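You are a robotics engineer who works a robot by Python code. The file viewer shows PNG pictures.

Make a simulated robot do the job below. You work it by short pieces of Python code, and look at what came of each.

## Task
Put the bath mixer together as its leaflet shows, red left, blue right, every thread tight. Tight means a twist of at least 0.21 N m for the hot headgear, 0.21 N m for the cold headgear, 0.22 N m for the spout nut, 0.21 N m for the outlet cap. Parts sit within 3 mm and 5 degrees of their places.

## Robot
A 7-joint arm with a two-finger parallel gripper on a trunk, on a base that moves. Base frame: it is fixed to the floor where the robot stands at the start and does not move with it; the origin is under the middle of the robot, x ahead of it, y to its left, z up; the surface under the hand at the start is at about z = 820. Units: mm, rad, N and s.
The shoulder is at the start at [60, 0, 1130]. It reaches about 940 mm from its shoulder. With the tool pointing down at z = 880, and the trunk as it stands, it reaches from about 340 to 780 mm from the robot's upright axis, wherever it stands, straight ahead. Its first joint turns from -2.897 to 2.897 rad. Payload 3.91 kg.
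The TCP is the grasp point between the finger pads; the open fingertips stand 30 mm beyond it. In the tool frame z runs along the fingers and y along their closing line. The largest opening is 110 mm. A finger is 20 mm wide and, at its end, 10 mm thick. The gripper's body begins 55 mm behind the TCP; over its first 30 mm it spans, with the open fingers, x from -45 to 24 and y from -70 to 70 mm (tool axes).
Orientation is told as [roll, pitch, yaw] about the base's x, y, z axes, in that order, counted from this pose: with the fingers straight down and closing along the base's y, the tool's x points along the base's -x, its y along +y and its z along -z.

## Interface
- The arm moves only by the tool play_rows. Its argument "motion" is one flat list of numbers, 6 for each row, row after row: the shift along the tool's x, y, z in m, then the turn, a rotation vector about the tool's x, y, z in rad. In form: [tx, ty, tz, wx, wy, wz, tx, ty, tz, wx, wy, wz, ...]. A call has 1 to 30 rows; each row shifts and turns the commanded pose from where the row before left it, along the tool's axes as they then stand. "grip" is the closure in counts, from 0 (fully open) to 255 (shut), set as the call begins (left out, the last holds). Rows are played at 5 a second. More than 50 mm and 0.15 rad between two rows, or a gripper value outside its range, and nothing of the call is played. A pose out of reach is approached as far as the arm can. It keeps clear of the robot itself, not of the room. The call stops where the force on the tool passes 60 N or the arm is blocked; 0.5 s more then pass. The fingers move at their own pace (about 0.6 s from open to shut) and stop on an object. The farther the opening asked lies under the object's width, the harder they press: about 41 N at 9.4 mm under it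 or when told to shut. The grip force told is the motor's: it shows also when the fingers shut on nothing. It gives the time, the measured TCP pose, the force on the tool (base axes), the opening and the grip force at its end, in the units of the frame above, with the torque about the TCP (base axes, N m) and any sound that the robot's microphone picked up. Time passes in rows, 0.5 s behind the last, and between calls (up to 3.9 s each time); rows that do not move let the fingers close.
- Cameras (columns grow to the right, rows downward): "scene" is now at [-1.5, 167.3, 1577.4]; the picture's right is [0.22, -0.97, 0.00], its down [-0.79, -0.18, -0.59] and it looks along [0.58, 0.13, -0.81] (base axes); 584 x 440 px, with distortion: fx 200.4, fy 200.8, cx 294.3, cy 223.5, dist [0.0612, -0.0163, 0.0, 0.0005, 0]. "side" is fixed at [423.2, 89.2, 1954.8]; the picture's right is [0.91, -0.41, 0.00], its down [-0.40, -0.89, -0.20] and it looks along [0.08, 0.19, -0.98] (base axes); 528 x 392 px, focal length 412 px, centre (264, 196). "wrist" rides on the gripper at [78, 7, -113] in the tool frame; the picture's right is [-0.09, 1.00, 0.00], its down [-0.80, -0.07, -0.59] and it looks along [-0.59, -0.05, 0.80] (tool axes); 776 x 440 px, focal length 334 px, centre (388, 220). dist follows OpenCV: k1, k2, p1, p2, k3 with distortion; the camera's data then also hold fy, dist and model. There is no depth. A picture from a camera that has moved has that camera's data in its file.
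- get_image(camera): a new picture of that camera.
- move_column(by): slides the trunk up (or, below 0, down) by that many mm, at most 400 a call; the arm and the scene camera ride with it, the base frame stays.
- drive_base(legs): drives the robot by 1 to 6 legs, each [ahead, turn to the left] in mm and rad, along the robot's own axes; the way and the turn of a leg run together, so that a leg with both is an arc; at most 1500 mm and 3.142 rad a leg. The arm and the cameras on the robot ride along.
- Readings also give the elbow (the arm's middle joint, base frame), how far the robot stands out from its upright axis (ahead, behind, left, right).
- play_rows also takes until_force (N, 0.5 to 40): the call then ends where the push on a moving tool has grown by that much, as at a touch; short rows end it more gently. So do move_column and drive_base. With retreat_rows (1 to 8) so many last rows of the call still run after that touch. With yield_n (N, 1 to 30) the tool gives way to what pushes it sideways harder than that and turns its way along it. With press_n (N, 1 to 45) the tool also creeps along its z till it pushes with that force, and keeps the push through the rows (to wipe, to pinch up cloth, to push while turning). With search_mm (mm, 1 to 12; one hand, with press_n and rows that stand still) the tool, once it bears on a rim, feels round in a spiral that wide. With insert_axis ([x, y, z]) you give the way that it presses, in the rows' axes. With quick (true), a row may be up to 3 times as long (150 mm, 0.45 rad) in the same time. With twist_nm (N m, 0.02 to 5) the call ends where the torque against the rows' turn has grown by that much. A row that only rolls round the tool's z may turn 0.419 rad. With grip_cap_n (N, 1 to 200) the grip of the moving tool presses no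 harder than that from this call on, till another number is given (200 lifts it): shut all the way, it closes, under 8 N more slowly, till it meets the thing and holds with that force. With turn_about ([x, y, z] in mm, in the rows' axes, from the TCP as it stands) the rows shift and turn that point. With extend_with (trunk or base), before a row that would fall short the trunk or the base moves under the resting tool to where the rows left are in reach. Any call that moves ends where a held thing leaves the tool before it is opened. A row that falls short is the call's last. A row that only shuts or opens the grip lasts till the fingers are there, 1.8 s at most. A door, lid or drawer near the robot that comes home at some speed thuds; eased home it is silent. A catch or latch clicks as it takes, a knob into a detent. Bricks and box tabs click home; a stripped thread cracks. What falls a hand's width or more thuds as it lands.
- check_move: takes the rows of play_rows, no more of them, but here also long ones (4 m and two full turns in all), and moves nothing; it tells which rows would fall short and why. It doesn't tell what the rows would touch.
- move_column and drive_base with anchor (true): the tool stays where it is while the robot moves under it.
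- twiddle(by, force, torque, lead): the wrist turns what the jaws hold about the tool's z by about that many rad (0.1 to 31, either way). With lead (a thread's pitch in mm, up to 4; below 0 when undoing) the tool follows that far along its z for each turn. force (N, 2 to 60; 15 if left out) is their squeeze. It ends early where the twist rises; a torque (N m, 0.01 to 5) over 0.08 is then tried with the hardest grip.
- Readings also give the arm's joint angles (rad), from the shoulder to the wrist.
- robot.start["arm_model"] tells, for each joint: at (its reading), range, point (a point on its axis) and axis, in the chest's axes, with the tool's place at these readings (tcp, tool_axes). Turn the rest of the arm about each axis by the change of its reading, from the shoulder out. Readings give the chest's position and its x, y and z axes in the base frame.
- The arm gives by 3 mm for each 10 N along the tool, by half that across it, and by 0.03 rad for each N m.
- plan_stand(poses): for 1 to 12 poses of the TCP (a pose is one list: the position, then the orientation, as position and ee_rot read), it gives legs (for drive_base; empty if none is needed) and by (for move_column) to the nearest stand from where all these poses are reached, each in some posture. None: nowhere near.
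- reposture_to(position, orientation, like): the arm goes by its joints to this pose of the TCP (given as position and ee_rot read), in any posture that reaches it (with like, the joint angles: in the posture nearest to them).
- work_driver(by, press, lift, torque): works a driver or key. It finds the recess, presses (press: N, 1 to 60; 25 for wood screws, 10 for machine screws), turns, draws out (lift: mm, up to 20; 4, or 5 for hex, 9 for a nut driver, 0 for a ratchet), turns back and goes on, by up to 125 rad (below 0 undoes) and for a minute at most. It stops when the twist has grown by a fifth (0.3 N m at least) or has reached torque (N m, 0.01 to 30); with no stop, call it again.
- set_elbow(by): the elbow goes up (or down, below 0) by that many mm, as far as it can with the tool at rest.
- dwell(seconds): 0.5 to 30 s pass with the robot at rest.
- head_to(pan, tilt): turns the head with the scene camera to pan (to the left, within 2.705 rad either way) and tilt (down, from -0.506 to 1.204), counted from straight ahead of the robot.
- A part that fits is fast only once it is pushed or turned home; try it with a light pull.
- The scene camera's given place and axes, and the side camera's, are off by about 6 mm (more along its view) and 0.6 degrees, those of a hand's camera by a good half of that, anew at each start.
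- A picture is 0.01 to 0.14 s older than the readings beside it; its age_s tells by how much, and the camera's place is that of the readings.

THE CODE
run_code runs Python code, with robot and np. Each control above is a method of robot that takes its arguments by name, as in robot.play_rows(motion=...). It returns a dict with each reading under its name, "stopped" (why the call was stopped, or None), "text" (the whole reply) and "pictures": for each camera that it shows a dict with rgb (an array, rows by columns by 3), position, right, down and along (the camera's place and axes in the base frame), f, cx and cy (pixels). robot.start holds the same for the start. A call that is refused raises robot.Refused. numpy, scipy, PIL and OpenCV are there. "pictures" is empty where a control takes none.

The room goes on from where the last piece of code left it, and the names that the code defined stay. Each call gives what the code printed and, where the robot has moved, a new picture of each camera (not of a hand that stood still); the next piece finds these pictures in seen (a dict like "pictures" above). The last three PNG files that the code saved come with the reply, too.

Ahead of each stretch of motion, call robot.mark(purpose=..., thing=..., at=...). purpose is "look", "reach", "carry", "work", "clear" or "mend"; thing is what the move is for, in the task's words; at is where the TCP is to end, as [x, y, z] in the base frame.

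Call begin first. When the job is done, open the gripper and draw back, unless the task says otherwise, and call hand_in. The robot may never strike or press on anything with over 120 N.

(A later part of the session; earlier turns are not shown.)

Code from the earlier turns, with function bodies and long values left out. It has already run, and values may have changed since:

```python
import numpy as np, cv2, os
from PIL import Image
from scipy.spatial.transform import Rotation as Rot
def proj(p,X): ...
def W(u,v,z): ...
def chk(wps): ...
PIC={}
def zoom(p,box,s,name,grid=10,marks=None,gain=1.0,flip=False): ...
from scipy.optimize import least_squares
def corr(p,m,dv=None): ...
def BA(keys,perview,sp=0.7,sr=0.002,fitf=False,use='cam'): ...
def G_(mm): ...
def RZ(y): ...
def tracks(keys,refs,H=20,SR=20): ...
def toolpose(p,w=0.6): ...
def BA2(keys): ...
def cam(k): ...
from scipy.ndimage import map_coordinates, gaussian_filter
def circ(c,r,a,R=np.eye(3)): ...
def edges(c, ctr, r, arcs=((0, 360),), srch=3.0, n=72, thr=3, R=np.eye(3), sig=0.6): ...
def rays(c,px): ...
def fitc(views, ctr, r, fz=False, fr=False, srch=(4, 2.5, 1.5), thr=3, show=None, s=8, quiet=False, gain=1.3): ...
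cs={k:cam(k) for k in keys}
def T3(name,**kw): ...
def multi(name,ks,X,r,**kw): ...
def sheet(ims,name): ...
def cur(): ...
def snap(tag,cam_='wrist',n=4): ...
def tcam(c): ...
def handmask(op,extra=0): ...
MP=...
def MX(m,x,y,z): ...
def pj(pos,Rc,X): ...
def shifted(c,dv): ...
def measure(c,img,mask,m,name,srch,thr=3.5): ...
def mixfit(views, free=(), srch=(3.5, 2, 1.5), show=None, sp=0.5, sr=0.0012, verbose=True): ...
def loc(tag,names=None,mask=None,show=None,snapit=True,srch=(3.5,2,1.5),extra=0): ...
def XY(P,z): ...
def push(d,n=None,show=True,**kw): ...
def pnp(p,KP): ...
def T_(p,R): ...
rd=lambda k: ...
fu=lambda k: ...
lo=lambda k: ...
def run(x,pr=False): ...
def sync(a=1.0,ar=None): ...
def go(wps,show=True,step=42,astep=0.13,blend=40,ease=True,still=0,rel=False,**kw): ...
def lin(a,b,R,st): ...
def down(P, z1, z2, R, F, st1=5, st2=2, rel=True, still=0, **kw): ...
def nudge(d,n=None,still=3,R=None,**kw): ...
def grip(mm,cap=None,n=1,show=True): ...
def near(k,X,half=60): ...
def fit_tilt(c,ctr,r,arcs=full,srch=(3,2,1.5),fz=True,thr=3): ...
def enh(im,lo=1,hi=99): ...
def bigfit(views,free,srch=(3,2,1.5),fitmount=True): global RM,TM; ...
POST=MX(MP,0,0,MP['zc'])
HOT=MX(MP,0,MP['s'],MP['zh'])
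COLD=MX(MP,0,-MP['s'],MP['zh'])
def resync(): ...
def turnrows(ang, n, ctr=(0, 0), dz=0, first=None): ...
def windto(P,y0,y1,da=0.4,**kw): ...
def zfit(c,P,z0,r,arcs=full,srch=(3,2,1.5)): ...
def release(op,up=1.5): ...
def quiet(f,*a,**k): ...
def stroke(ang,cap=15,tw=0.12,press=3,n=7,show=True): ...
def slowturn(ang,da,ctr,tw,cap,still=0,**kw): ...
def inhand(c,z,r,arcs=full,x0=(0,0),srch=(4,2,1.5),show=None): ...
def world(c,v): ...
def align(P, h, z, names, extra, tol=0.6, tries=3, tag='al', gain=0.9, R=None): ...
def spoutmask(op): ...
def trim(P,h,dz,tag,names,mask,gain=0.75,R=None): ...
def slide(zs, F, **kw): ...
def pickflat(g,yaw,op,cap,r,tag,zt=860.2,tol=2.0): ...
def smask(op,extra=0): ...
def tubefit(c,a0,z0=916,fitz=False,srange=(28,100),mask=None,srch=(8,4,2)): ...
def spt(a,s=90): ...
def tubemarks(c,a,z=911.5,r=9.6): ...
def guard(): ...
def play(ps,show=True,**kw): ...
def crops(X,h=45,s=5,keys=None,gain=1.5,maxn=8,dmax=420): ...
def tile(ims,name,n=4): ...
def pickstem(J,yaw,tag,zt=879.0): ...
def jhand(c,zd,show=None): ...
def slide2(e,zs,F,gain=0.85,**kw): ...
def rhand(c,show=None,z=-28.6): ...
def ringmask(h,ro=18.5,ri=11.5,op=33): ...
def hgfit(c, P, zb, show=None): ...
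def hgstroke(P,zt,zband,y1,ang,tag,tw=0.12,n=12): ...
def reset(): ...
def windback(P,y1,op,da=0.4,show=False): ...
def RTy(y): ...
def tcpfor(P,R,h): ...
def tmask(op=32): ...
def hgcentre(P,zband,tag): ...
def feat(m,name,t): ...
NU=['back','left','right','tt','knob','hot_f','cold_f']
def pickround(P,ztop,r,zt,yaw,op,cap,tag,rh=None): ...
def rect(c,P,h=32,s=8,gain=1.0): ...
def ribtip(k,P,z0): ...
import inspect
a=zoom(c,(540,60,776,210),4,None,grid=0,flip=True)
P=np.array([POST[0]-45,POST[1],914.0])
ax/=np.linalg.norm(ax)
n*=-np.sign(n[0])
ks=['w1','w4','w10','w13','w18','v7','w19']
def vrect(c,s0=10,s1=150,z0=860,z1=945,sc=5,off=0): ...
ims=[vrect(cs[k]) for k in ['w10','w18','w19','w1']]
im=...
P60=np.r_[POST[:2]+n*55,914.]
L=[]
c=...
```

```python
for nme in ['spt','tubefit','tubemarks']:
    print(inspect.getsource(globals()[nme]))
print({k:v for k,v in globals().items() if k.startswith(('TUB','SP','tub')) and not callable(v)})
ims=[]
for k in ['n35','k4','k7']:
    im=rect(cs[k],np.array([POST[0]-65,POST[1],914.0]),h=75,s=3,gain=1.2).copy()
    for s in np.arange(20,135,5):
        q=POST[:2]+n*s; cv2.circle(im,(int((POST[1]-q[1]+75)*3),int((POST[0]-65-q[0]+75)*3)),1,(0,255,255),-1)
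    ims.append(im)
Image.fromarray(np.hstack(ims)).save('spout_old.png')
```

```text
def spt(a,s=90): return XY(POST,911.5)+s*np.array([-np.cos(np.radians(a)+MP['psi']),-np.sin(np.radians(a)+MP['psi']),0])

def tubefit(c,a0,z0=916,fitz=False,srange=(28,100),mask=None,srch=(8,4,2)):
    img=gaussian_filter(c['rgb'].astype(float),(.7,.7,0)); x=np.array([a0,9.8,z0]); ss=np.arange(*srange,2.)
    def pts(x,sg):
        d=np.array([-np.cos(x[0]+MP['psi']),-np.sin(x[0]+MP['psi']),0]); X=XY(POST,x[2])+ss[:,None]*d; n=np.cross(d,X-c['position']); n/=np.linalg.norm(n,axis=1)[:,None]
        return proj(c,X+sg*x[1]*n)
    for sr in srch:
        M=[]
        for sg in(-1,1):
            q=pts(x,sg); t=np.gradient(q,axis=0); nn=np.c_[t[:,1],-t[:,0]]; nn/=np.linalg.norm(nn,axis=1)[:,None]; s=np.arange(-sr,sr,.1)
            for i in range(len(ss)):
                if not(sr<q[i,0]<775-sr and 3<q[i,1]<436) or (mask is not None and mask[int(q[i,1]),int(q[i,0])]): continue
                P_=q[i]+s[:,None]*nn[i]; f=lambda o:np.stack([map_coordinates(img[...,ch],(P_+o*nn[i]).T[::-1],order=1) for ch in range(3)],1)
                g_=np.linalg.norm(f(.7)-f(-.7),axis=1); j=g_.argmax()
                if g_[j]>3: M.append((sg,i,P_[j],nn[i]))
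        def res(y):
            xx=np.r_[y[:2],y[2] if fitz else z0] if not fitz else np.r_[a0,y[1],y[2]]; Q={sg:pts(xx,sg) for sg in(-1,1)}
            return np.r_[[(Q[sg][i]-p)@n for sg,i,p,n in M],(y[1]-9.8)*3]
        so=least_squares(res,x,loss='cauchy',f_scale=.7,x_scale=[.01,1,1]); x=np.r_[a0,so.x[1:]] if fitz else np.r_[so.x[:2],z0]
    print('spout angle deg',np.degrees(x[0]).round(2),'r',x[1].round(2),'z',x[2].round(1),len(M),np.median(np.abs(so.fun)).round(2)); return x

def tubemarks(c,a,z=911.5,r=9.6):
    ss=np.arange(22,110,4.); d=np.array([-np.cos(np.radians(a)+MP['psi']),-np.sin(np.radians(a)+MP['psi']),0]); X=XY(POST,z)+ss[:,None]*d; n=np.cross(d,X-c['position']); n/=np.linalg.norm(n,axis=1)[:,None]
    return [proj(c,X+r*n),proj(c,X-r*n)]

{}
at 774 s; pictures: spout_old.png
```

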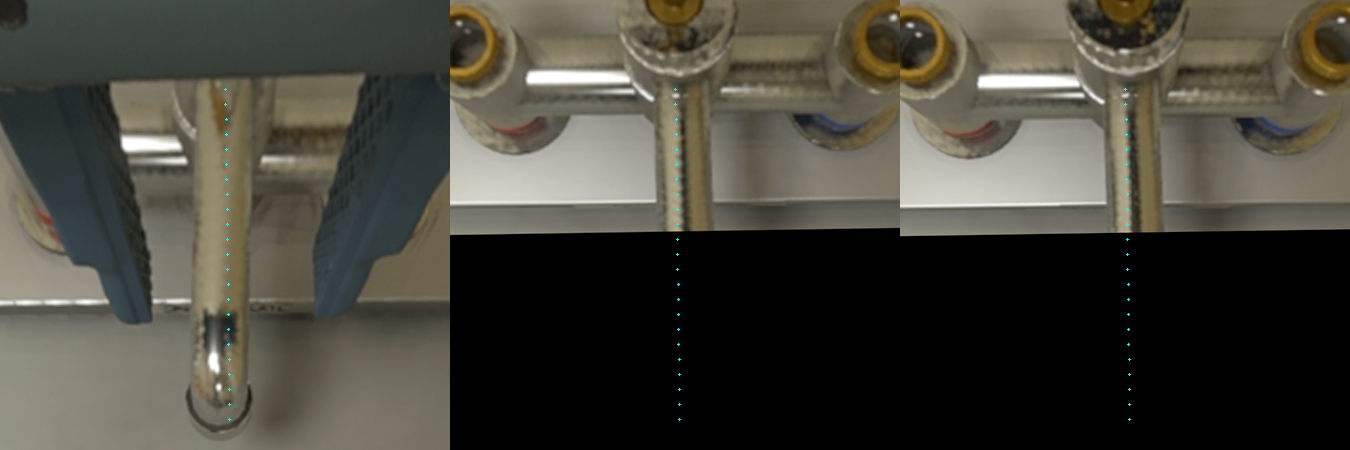

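```python
print(MP, np.degrees(np.arctan2(-n[1],-n[0])))
def tube2(keys,x0=(0.,0.,912.,9.3,0.),free=(1,1,1,1,0),srange=(28,100),srch=(7,4,2.5),masks=None):
    x=np.array(x0,float); free=np.array(free,bool); ss=np.arange(*srange,2.)
    imgs={k:gaussian_filter(cs[k]['rgb'].astype(float),(.7,.7,0)) for k in keys}
    mk={k:handmask(PIC[k]['open'],0) for k in keys}
    def pts(c,x,sg):
        a=np.radians(x[0])+MP['psi']; d=np.array([-np.cos(a),-np.sin(a),x[4]]); l=np.array([np.sin(a),-np.cos(a),0])
        X=XY(POST,x[2])+x[1]*l+ss[:,None]*d; nn=np.cross(d,X-c['position']); nn/=np.linalg.norm(nn,axis=1)[:,None]
        return proj(c,X+sg*x[3]*nn)
    for sr in srch:
        M=[]
        for k in keys:
            c=cs[k]; img=imgs[k]
            for sg in(-1,1):
                q=pts(c,x,sg); t=np.gradient(q,axis=0); nn=np.c_[t[:,1],-t[:,0]]; nn/=np.linalg.norm(nn,axis=1)[:,None]; s=np.arange(-sr,sr,.1)
                for i in range(len(ss)):
                    if not(sr<q[i,0]<775-sr and 3<q[i,1]<436) or mk[k][int(q[i,1]),int(q[i,0])]: continue
                    P_=q[i]+s[:,None]*nn[i]; f=lambda o:np.stack([map_coordinates(img[...,ch],(P_+o*nn[i]).T[::-1],order=1) for ch in range(3)],1)
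                    g_=np.linalg.norm(f(.7)-f(-.7),axis=1); j=g_.argmax()
                    if g_[j]>3 and 0<j<len(s)-1: M.append((k,sg,i,P_[j],nn[i]))
        def res(y):
            xx=x.copy(); xx[free]=y; Q={(k,sg):pts(cs[k],xx,sg) for k in keys for sg in(-1,1)}
            return np.array([(Q[k,sg][i]-p)@m for k,sg,i,p,m in M])
        so=least_squares(res,x[free],loss='cauchy',f_scale=.5); x[free]=so.x
    print(keys,'angle %.2f deg, offset(right) %.2f, z %.1f, r %.2f, slope %.3f'%tuple(x),len(M),np.median(np.abs(so.fun)).round(2))
    return x,{k:[pts(cs[k],x,sg) for sg in(-1,1)] for k in keys}
for keys in (['k4','k5','k6','k7','j3','j7','j10','j14'],['r6','r13','r3','r9','r5','r12'],['u4','u5','u8','u13','u14','u15'],['v3','v4','v5','v7','v10','v11','v12'],['w1','w4','w6','w10','w13','w15','w17','w18']):
    x,m=tube2(keys,x0=(0.5,1.5,912,9.3,0))
ims=[]
for k in ['w6','w10','w15','w18']:
    q=proj(cs[k],P60); ims.append(zoom(cs[k],(q[0]-45,0,q[0]+45,120),4,None,grid=0,marks=m[k])[:479,:359])
Image.fromarray(np.hstack(ims)).save('spout_fit.png')
```

```text
{'x0': np.float64(773.8093355536182), 'y0': np.float64(-44.775512175935674), 'psi': np.float64(0.012219812523541011), 'd': np.float64(64.08246297107414), 'zo': np.float64(890.333934822946), 'ro': np.float64(12.086446119359703), 'rb': np.float64(7.986549142877904), 'zr': np.float64(968.1064017522067), 'rr': np.float64(2.9838468306903634), 'zc': np.float64(891.5979060307176), 'rc': np.float64(18.791225520456603), 's': np.float64(74.9925650503898), 'zh': np.float64(906.7974529595423), 'rho': np.float64(11.89116191063242), 'rhi': np.float64(9.901746199397182), 'zk': np.float64(897.7867478107632), 'rk': np.float64(17.980228337377284), 'zp': np.float64(832.3811429647228), 'b': np.float64(88.92634542470473), 'a':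 np.float64(45.99916059745716), 'L': np.float64(123.74988336321879), 'zt': np.float64(940.4276709402602), 'rt': np.float64(7.630509935250752), 'zs': np.float64(929.9855157929167), 'rs': np.float64(10.707068178955321)} 0.7001436840399764
['k4', 'k5', 'k6', 'k7', 'j3', 'j7', 'j10', 'j14'] angle 0.60 deg, offset(right) 1.65, z 913.9, r 9.31, slope 0.000 262 0.38
['r6', 'r13', 'r3', 'r9', 'r5', 'r12'] angle -1.87 deg, offset(right) 3.90, z 914.1, r 9.29, slope 0.000 176 0.49
['u4', 'u5', 'u8', 'u13', 'u14', 'u15'] angle 0.46 deg, offset(right) 1.49, z 913.2, r 9.03, slope 0.000 209 0.66
['v3', 'v4', 'v5', 'v7', 'v10', 'v11', 'v12'] angle -0.51 deg, offset(right) 2.09, z 912.6, r 9.23, slope 0.000 223 0.35
['w1', 'w4', 'w6', 'w10', 'w13', 'w15', 'w17', 'w18'] angle 1.09 deg, offset(right) 1.04, z 913.1, r 9.13, slope 0.000 262 0.59
at 774 s; pictures: spout_fit.png
```

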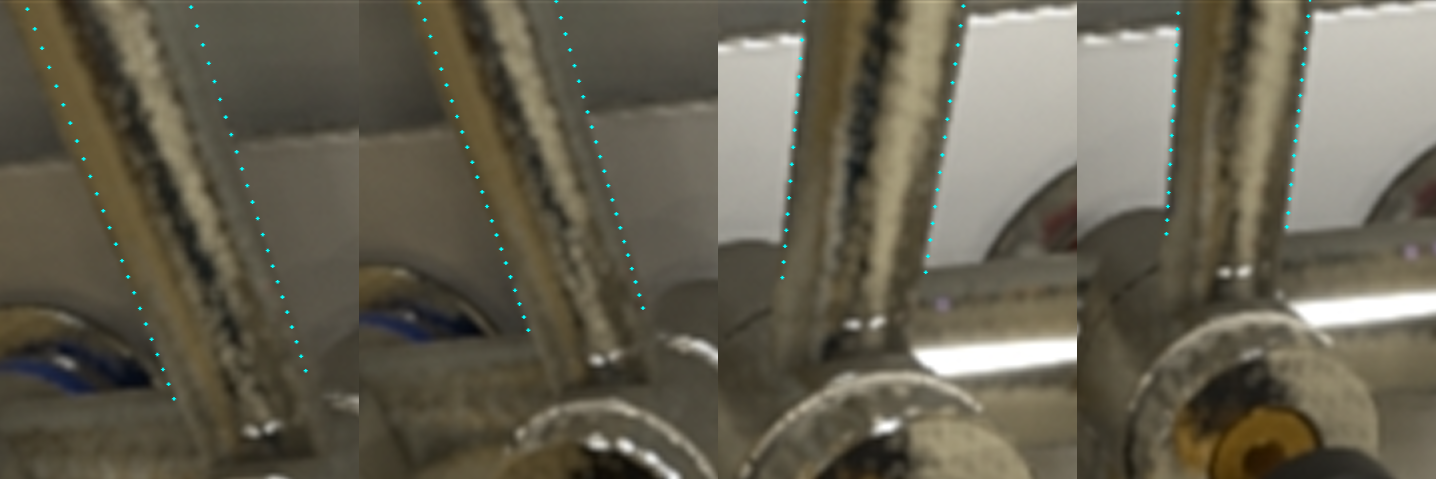

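```python
c19=loc('w19',names=NU,snapit=False,mask=handmask(110),show='c1.png')
x,m=tube2(['w1','w4','w6','w10','w13','w15','w17','w18','w19'],x0=(0.8,1.2,913,9.2,0.0),free=(1,1,1,1,1))
Image.fromarray(zoom(cs['w19'],(130,150,230,250),6,None,grid=0,marks=m['w19'])).save('c2.png')
# overhead camera: correct its pose on the plate corners and the three round tops, then draw the ideal spout line
S=dict(PIC['fin_side']); e1=-n; e2=-ax
pl=[np.r_[POST[:2]+e1*u+e2*v,MP['zp']] for u,v in[(-MP['a'],MP['L']),(MP['b'],MP['L']),(MP['b'],-MP['L']),(-MP['a'],-MP['L'])]]
X=np.array(pl+[XY(HOT,975.2),XY(COLD,975.1),XY(POST,976.2)])
obs=np.array([(96,234),(363,104),(637,610),(370,743),(350,255),(540,604),(445,426)])/6+[350,200]
q=proj(S,X); print((q-obs).round(2))
def mv(p):
    T=dict(S); T['position']=S['position']+p[:3]; R=Rot.from_rotvec(p[3:]).as_matrix()
    for k in('right','down','along'): T[k]=R@np.array(S[k])
    return T
so=least_squares(lambda p:np.r_[((proj(mv(p),X)-obs)/0.3).ravel(),p[:3]/8,p[3:]/0.012],np.zeros(6)); T=mv(so.x); print(so.x,(proj(T,X)-obs).round(2))
mk=[proj(T,np.array([np.r_[POST[:2]+n*s+ax*o,913.] for s in np.arange(25,125,5)])) for o in(-9.2,0,9.2)]
zoom(T,(360,260,420,310),16,'final4.png',grid=0,marks=mk,gain=1.4);
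```

```text
n 113 med px 0.06
   w19 [ 0.   -0.64 -0.2  -0.08  0.15 -0.6 ]
   tcp [ 589.56  149.38 1050.63] rpy mrad [-1.37  0.77 11.74]
['w1', 'w4', 'w6', 'w10', 'w13', 'w15', 'w17', 'w18', 'w19'] angle 0.69 deg, offset(right) 1.35, z 909.2, r 9.27, slope 0.091 265 0.26
[[ 0.91 -0.61]
 [-0.28  0.28]
 [-0.09 -0.13]
 [-0.24  0.28]
 [ 0.09  0.09]
 [ 0.19  0.92]
 [ 0.08  0.66]]
[-1.49 -6.05  0.84  0.01 -0.   -0.  ] [[ 0.74 -0.53]
 [-0.58  0.27]
 [ 0.   -0.33]
 [-0.05  0.21]
 [-0.2  -0.28]
 [ 0.17  0.41]
 [-0.08  0.2 ]]
at 774 s; pictures: c1.png, c2.png, final4.png
```

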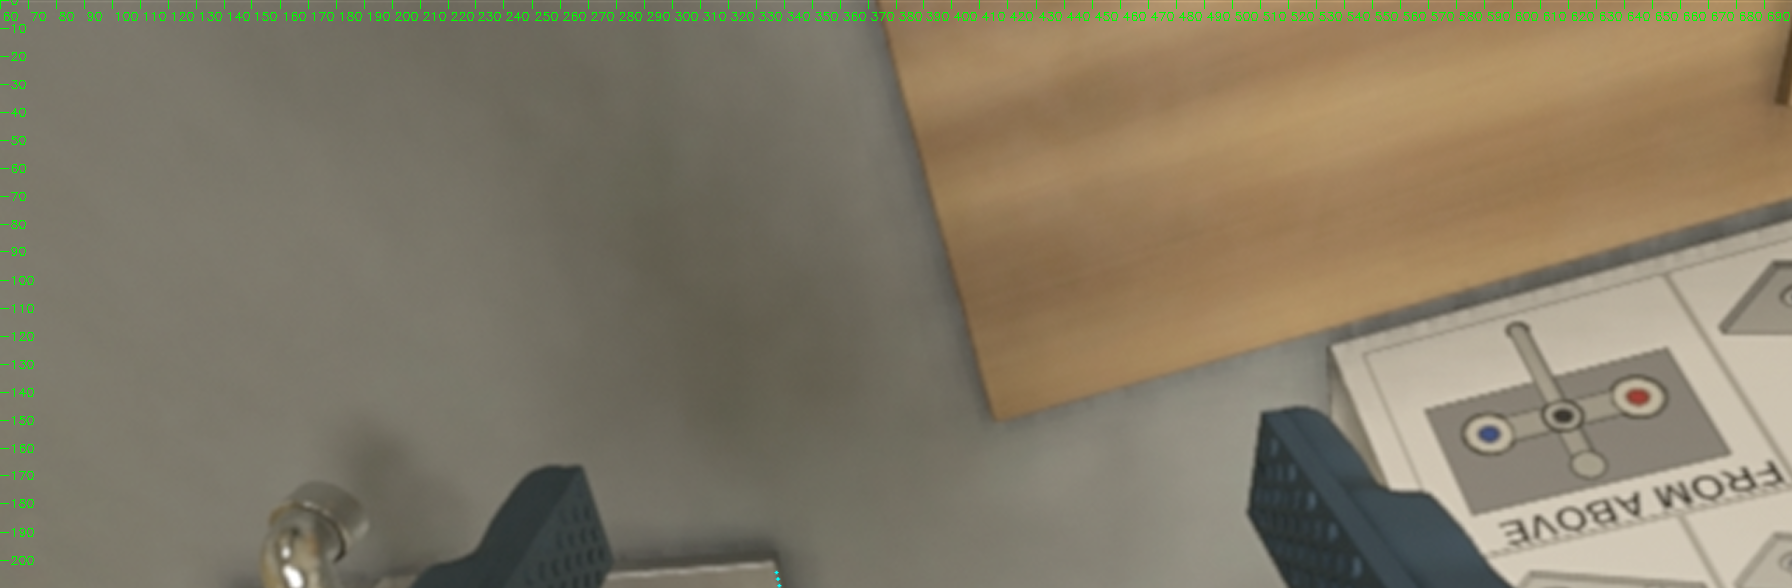

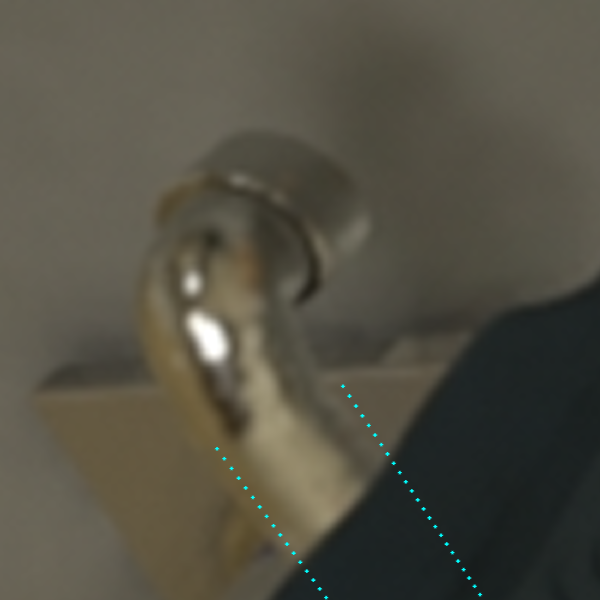

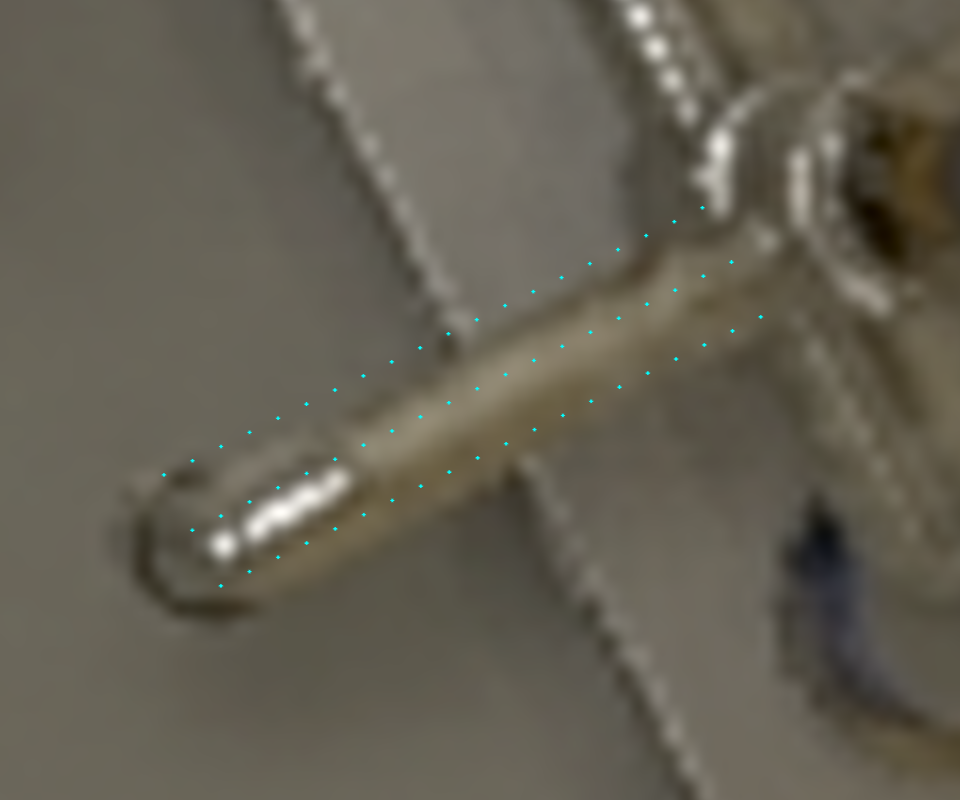

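Request:
hand_in()

```text
Handed in.
```

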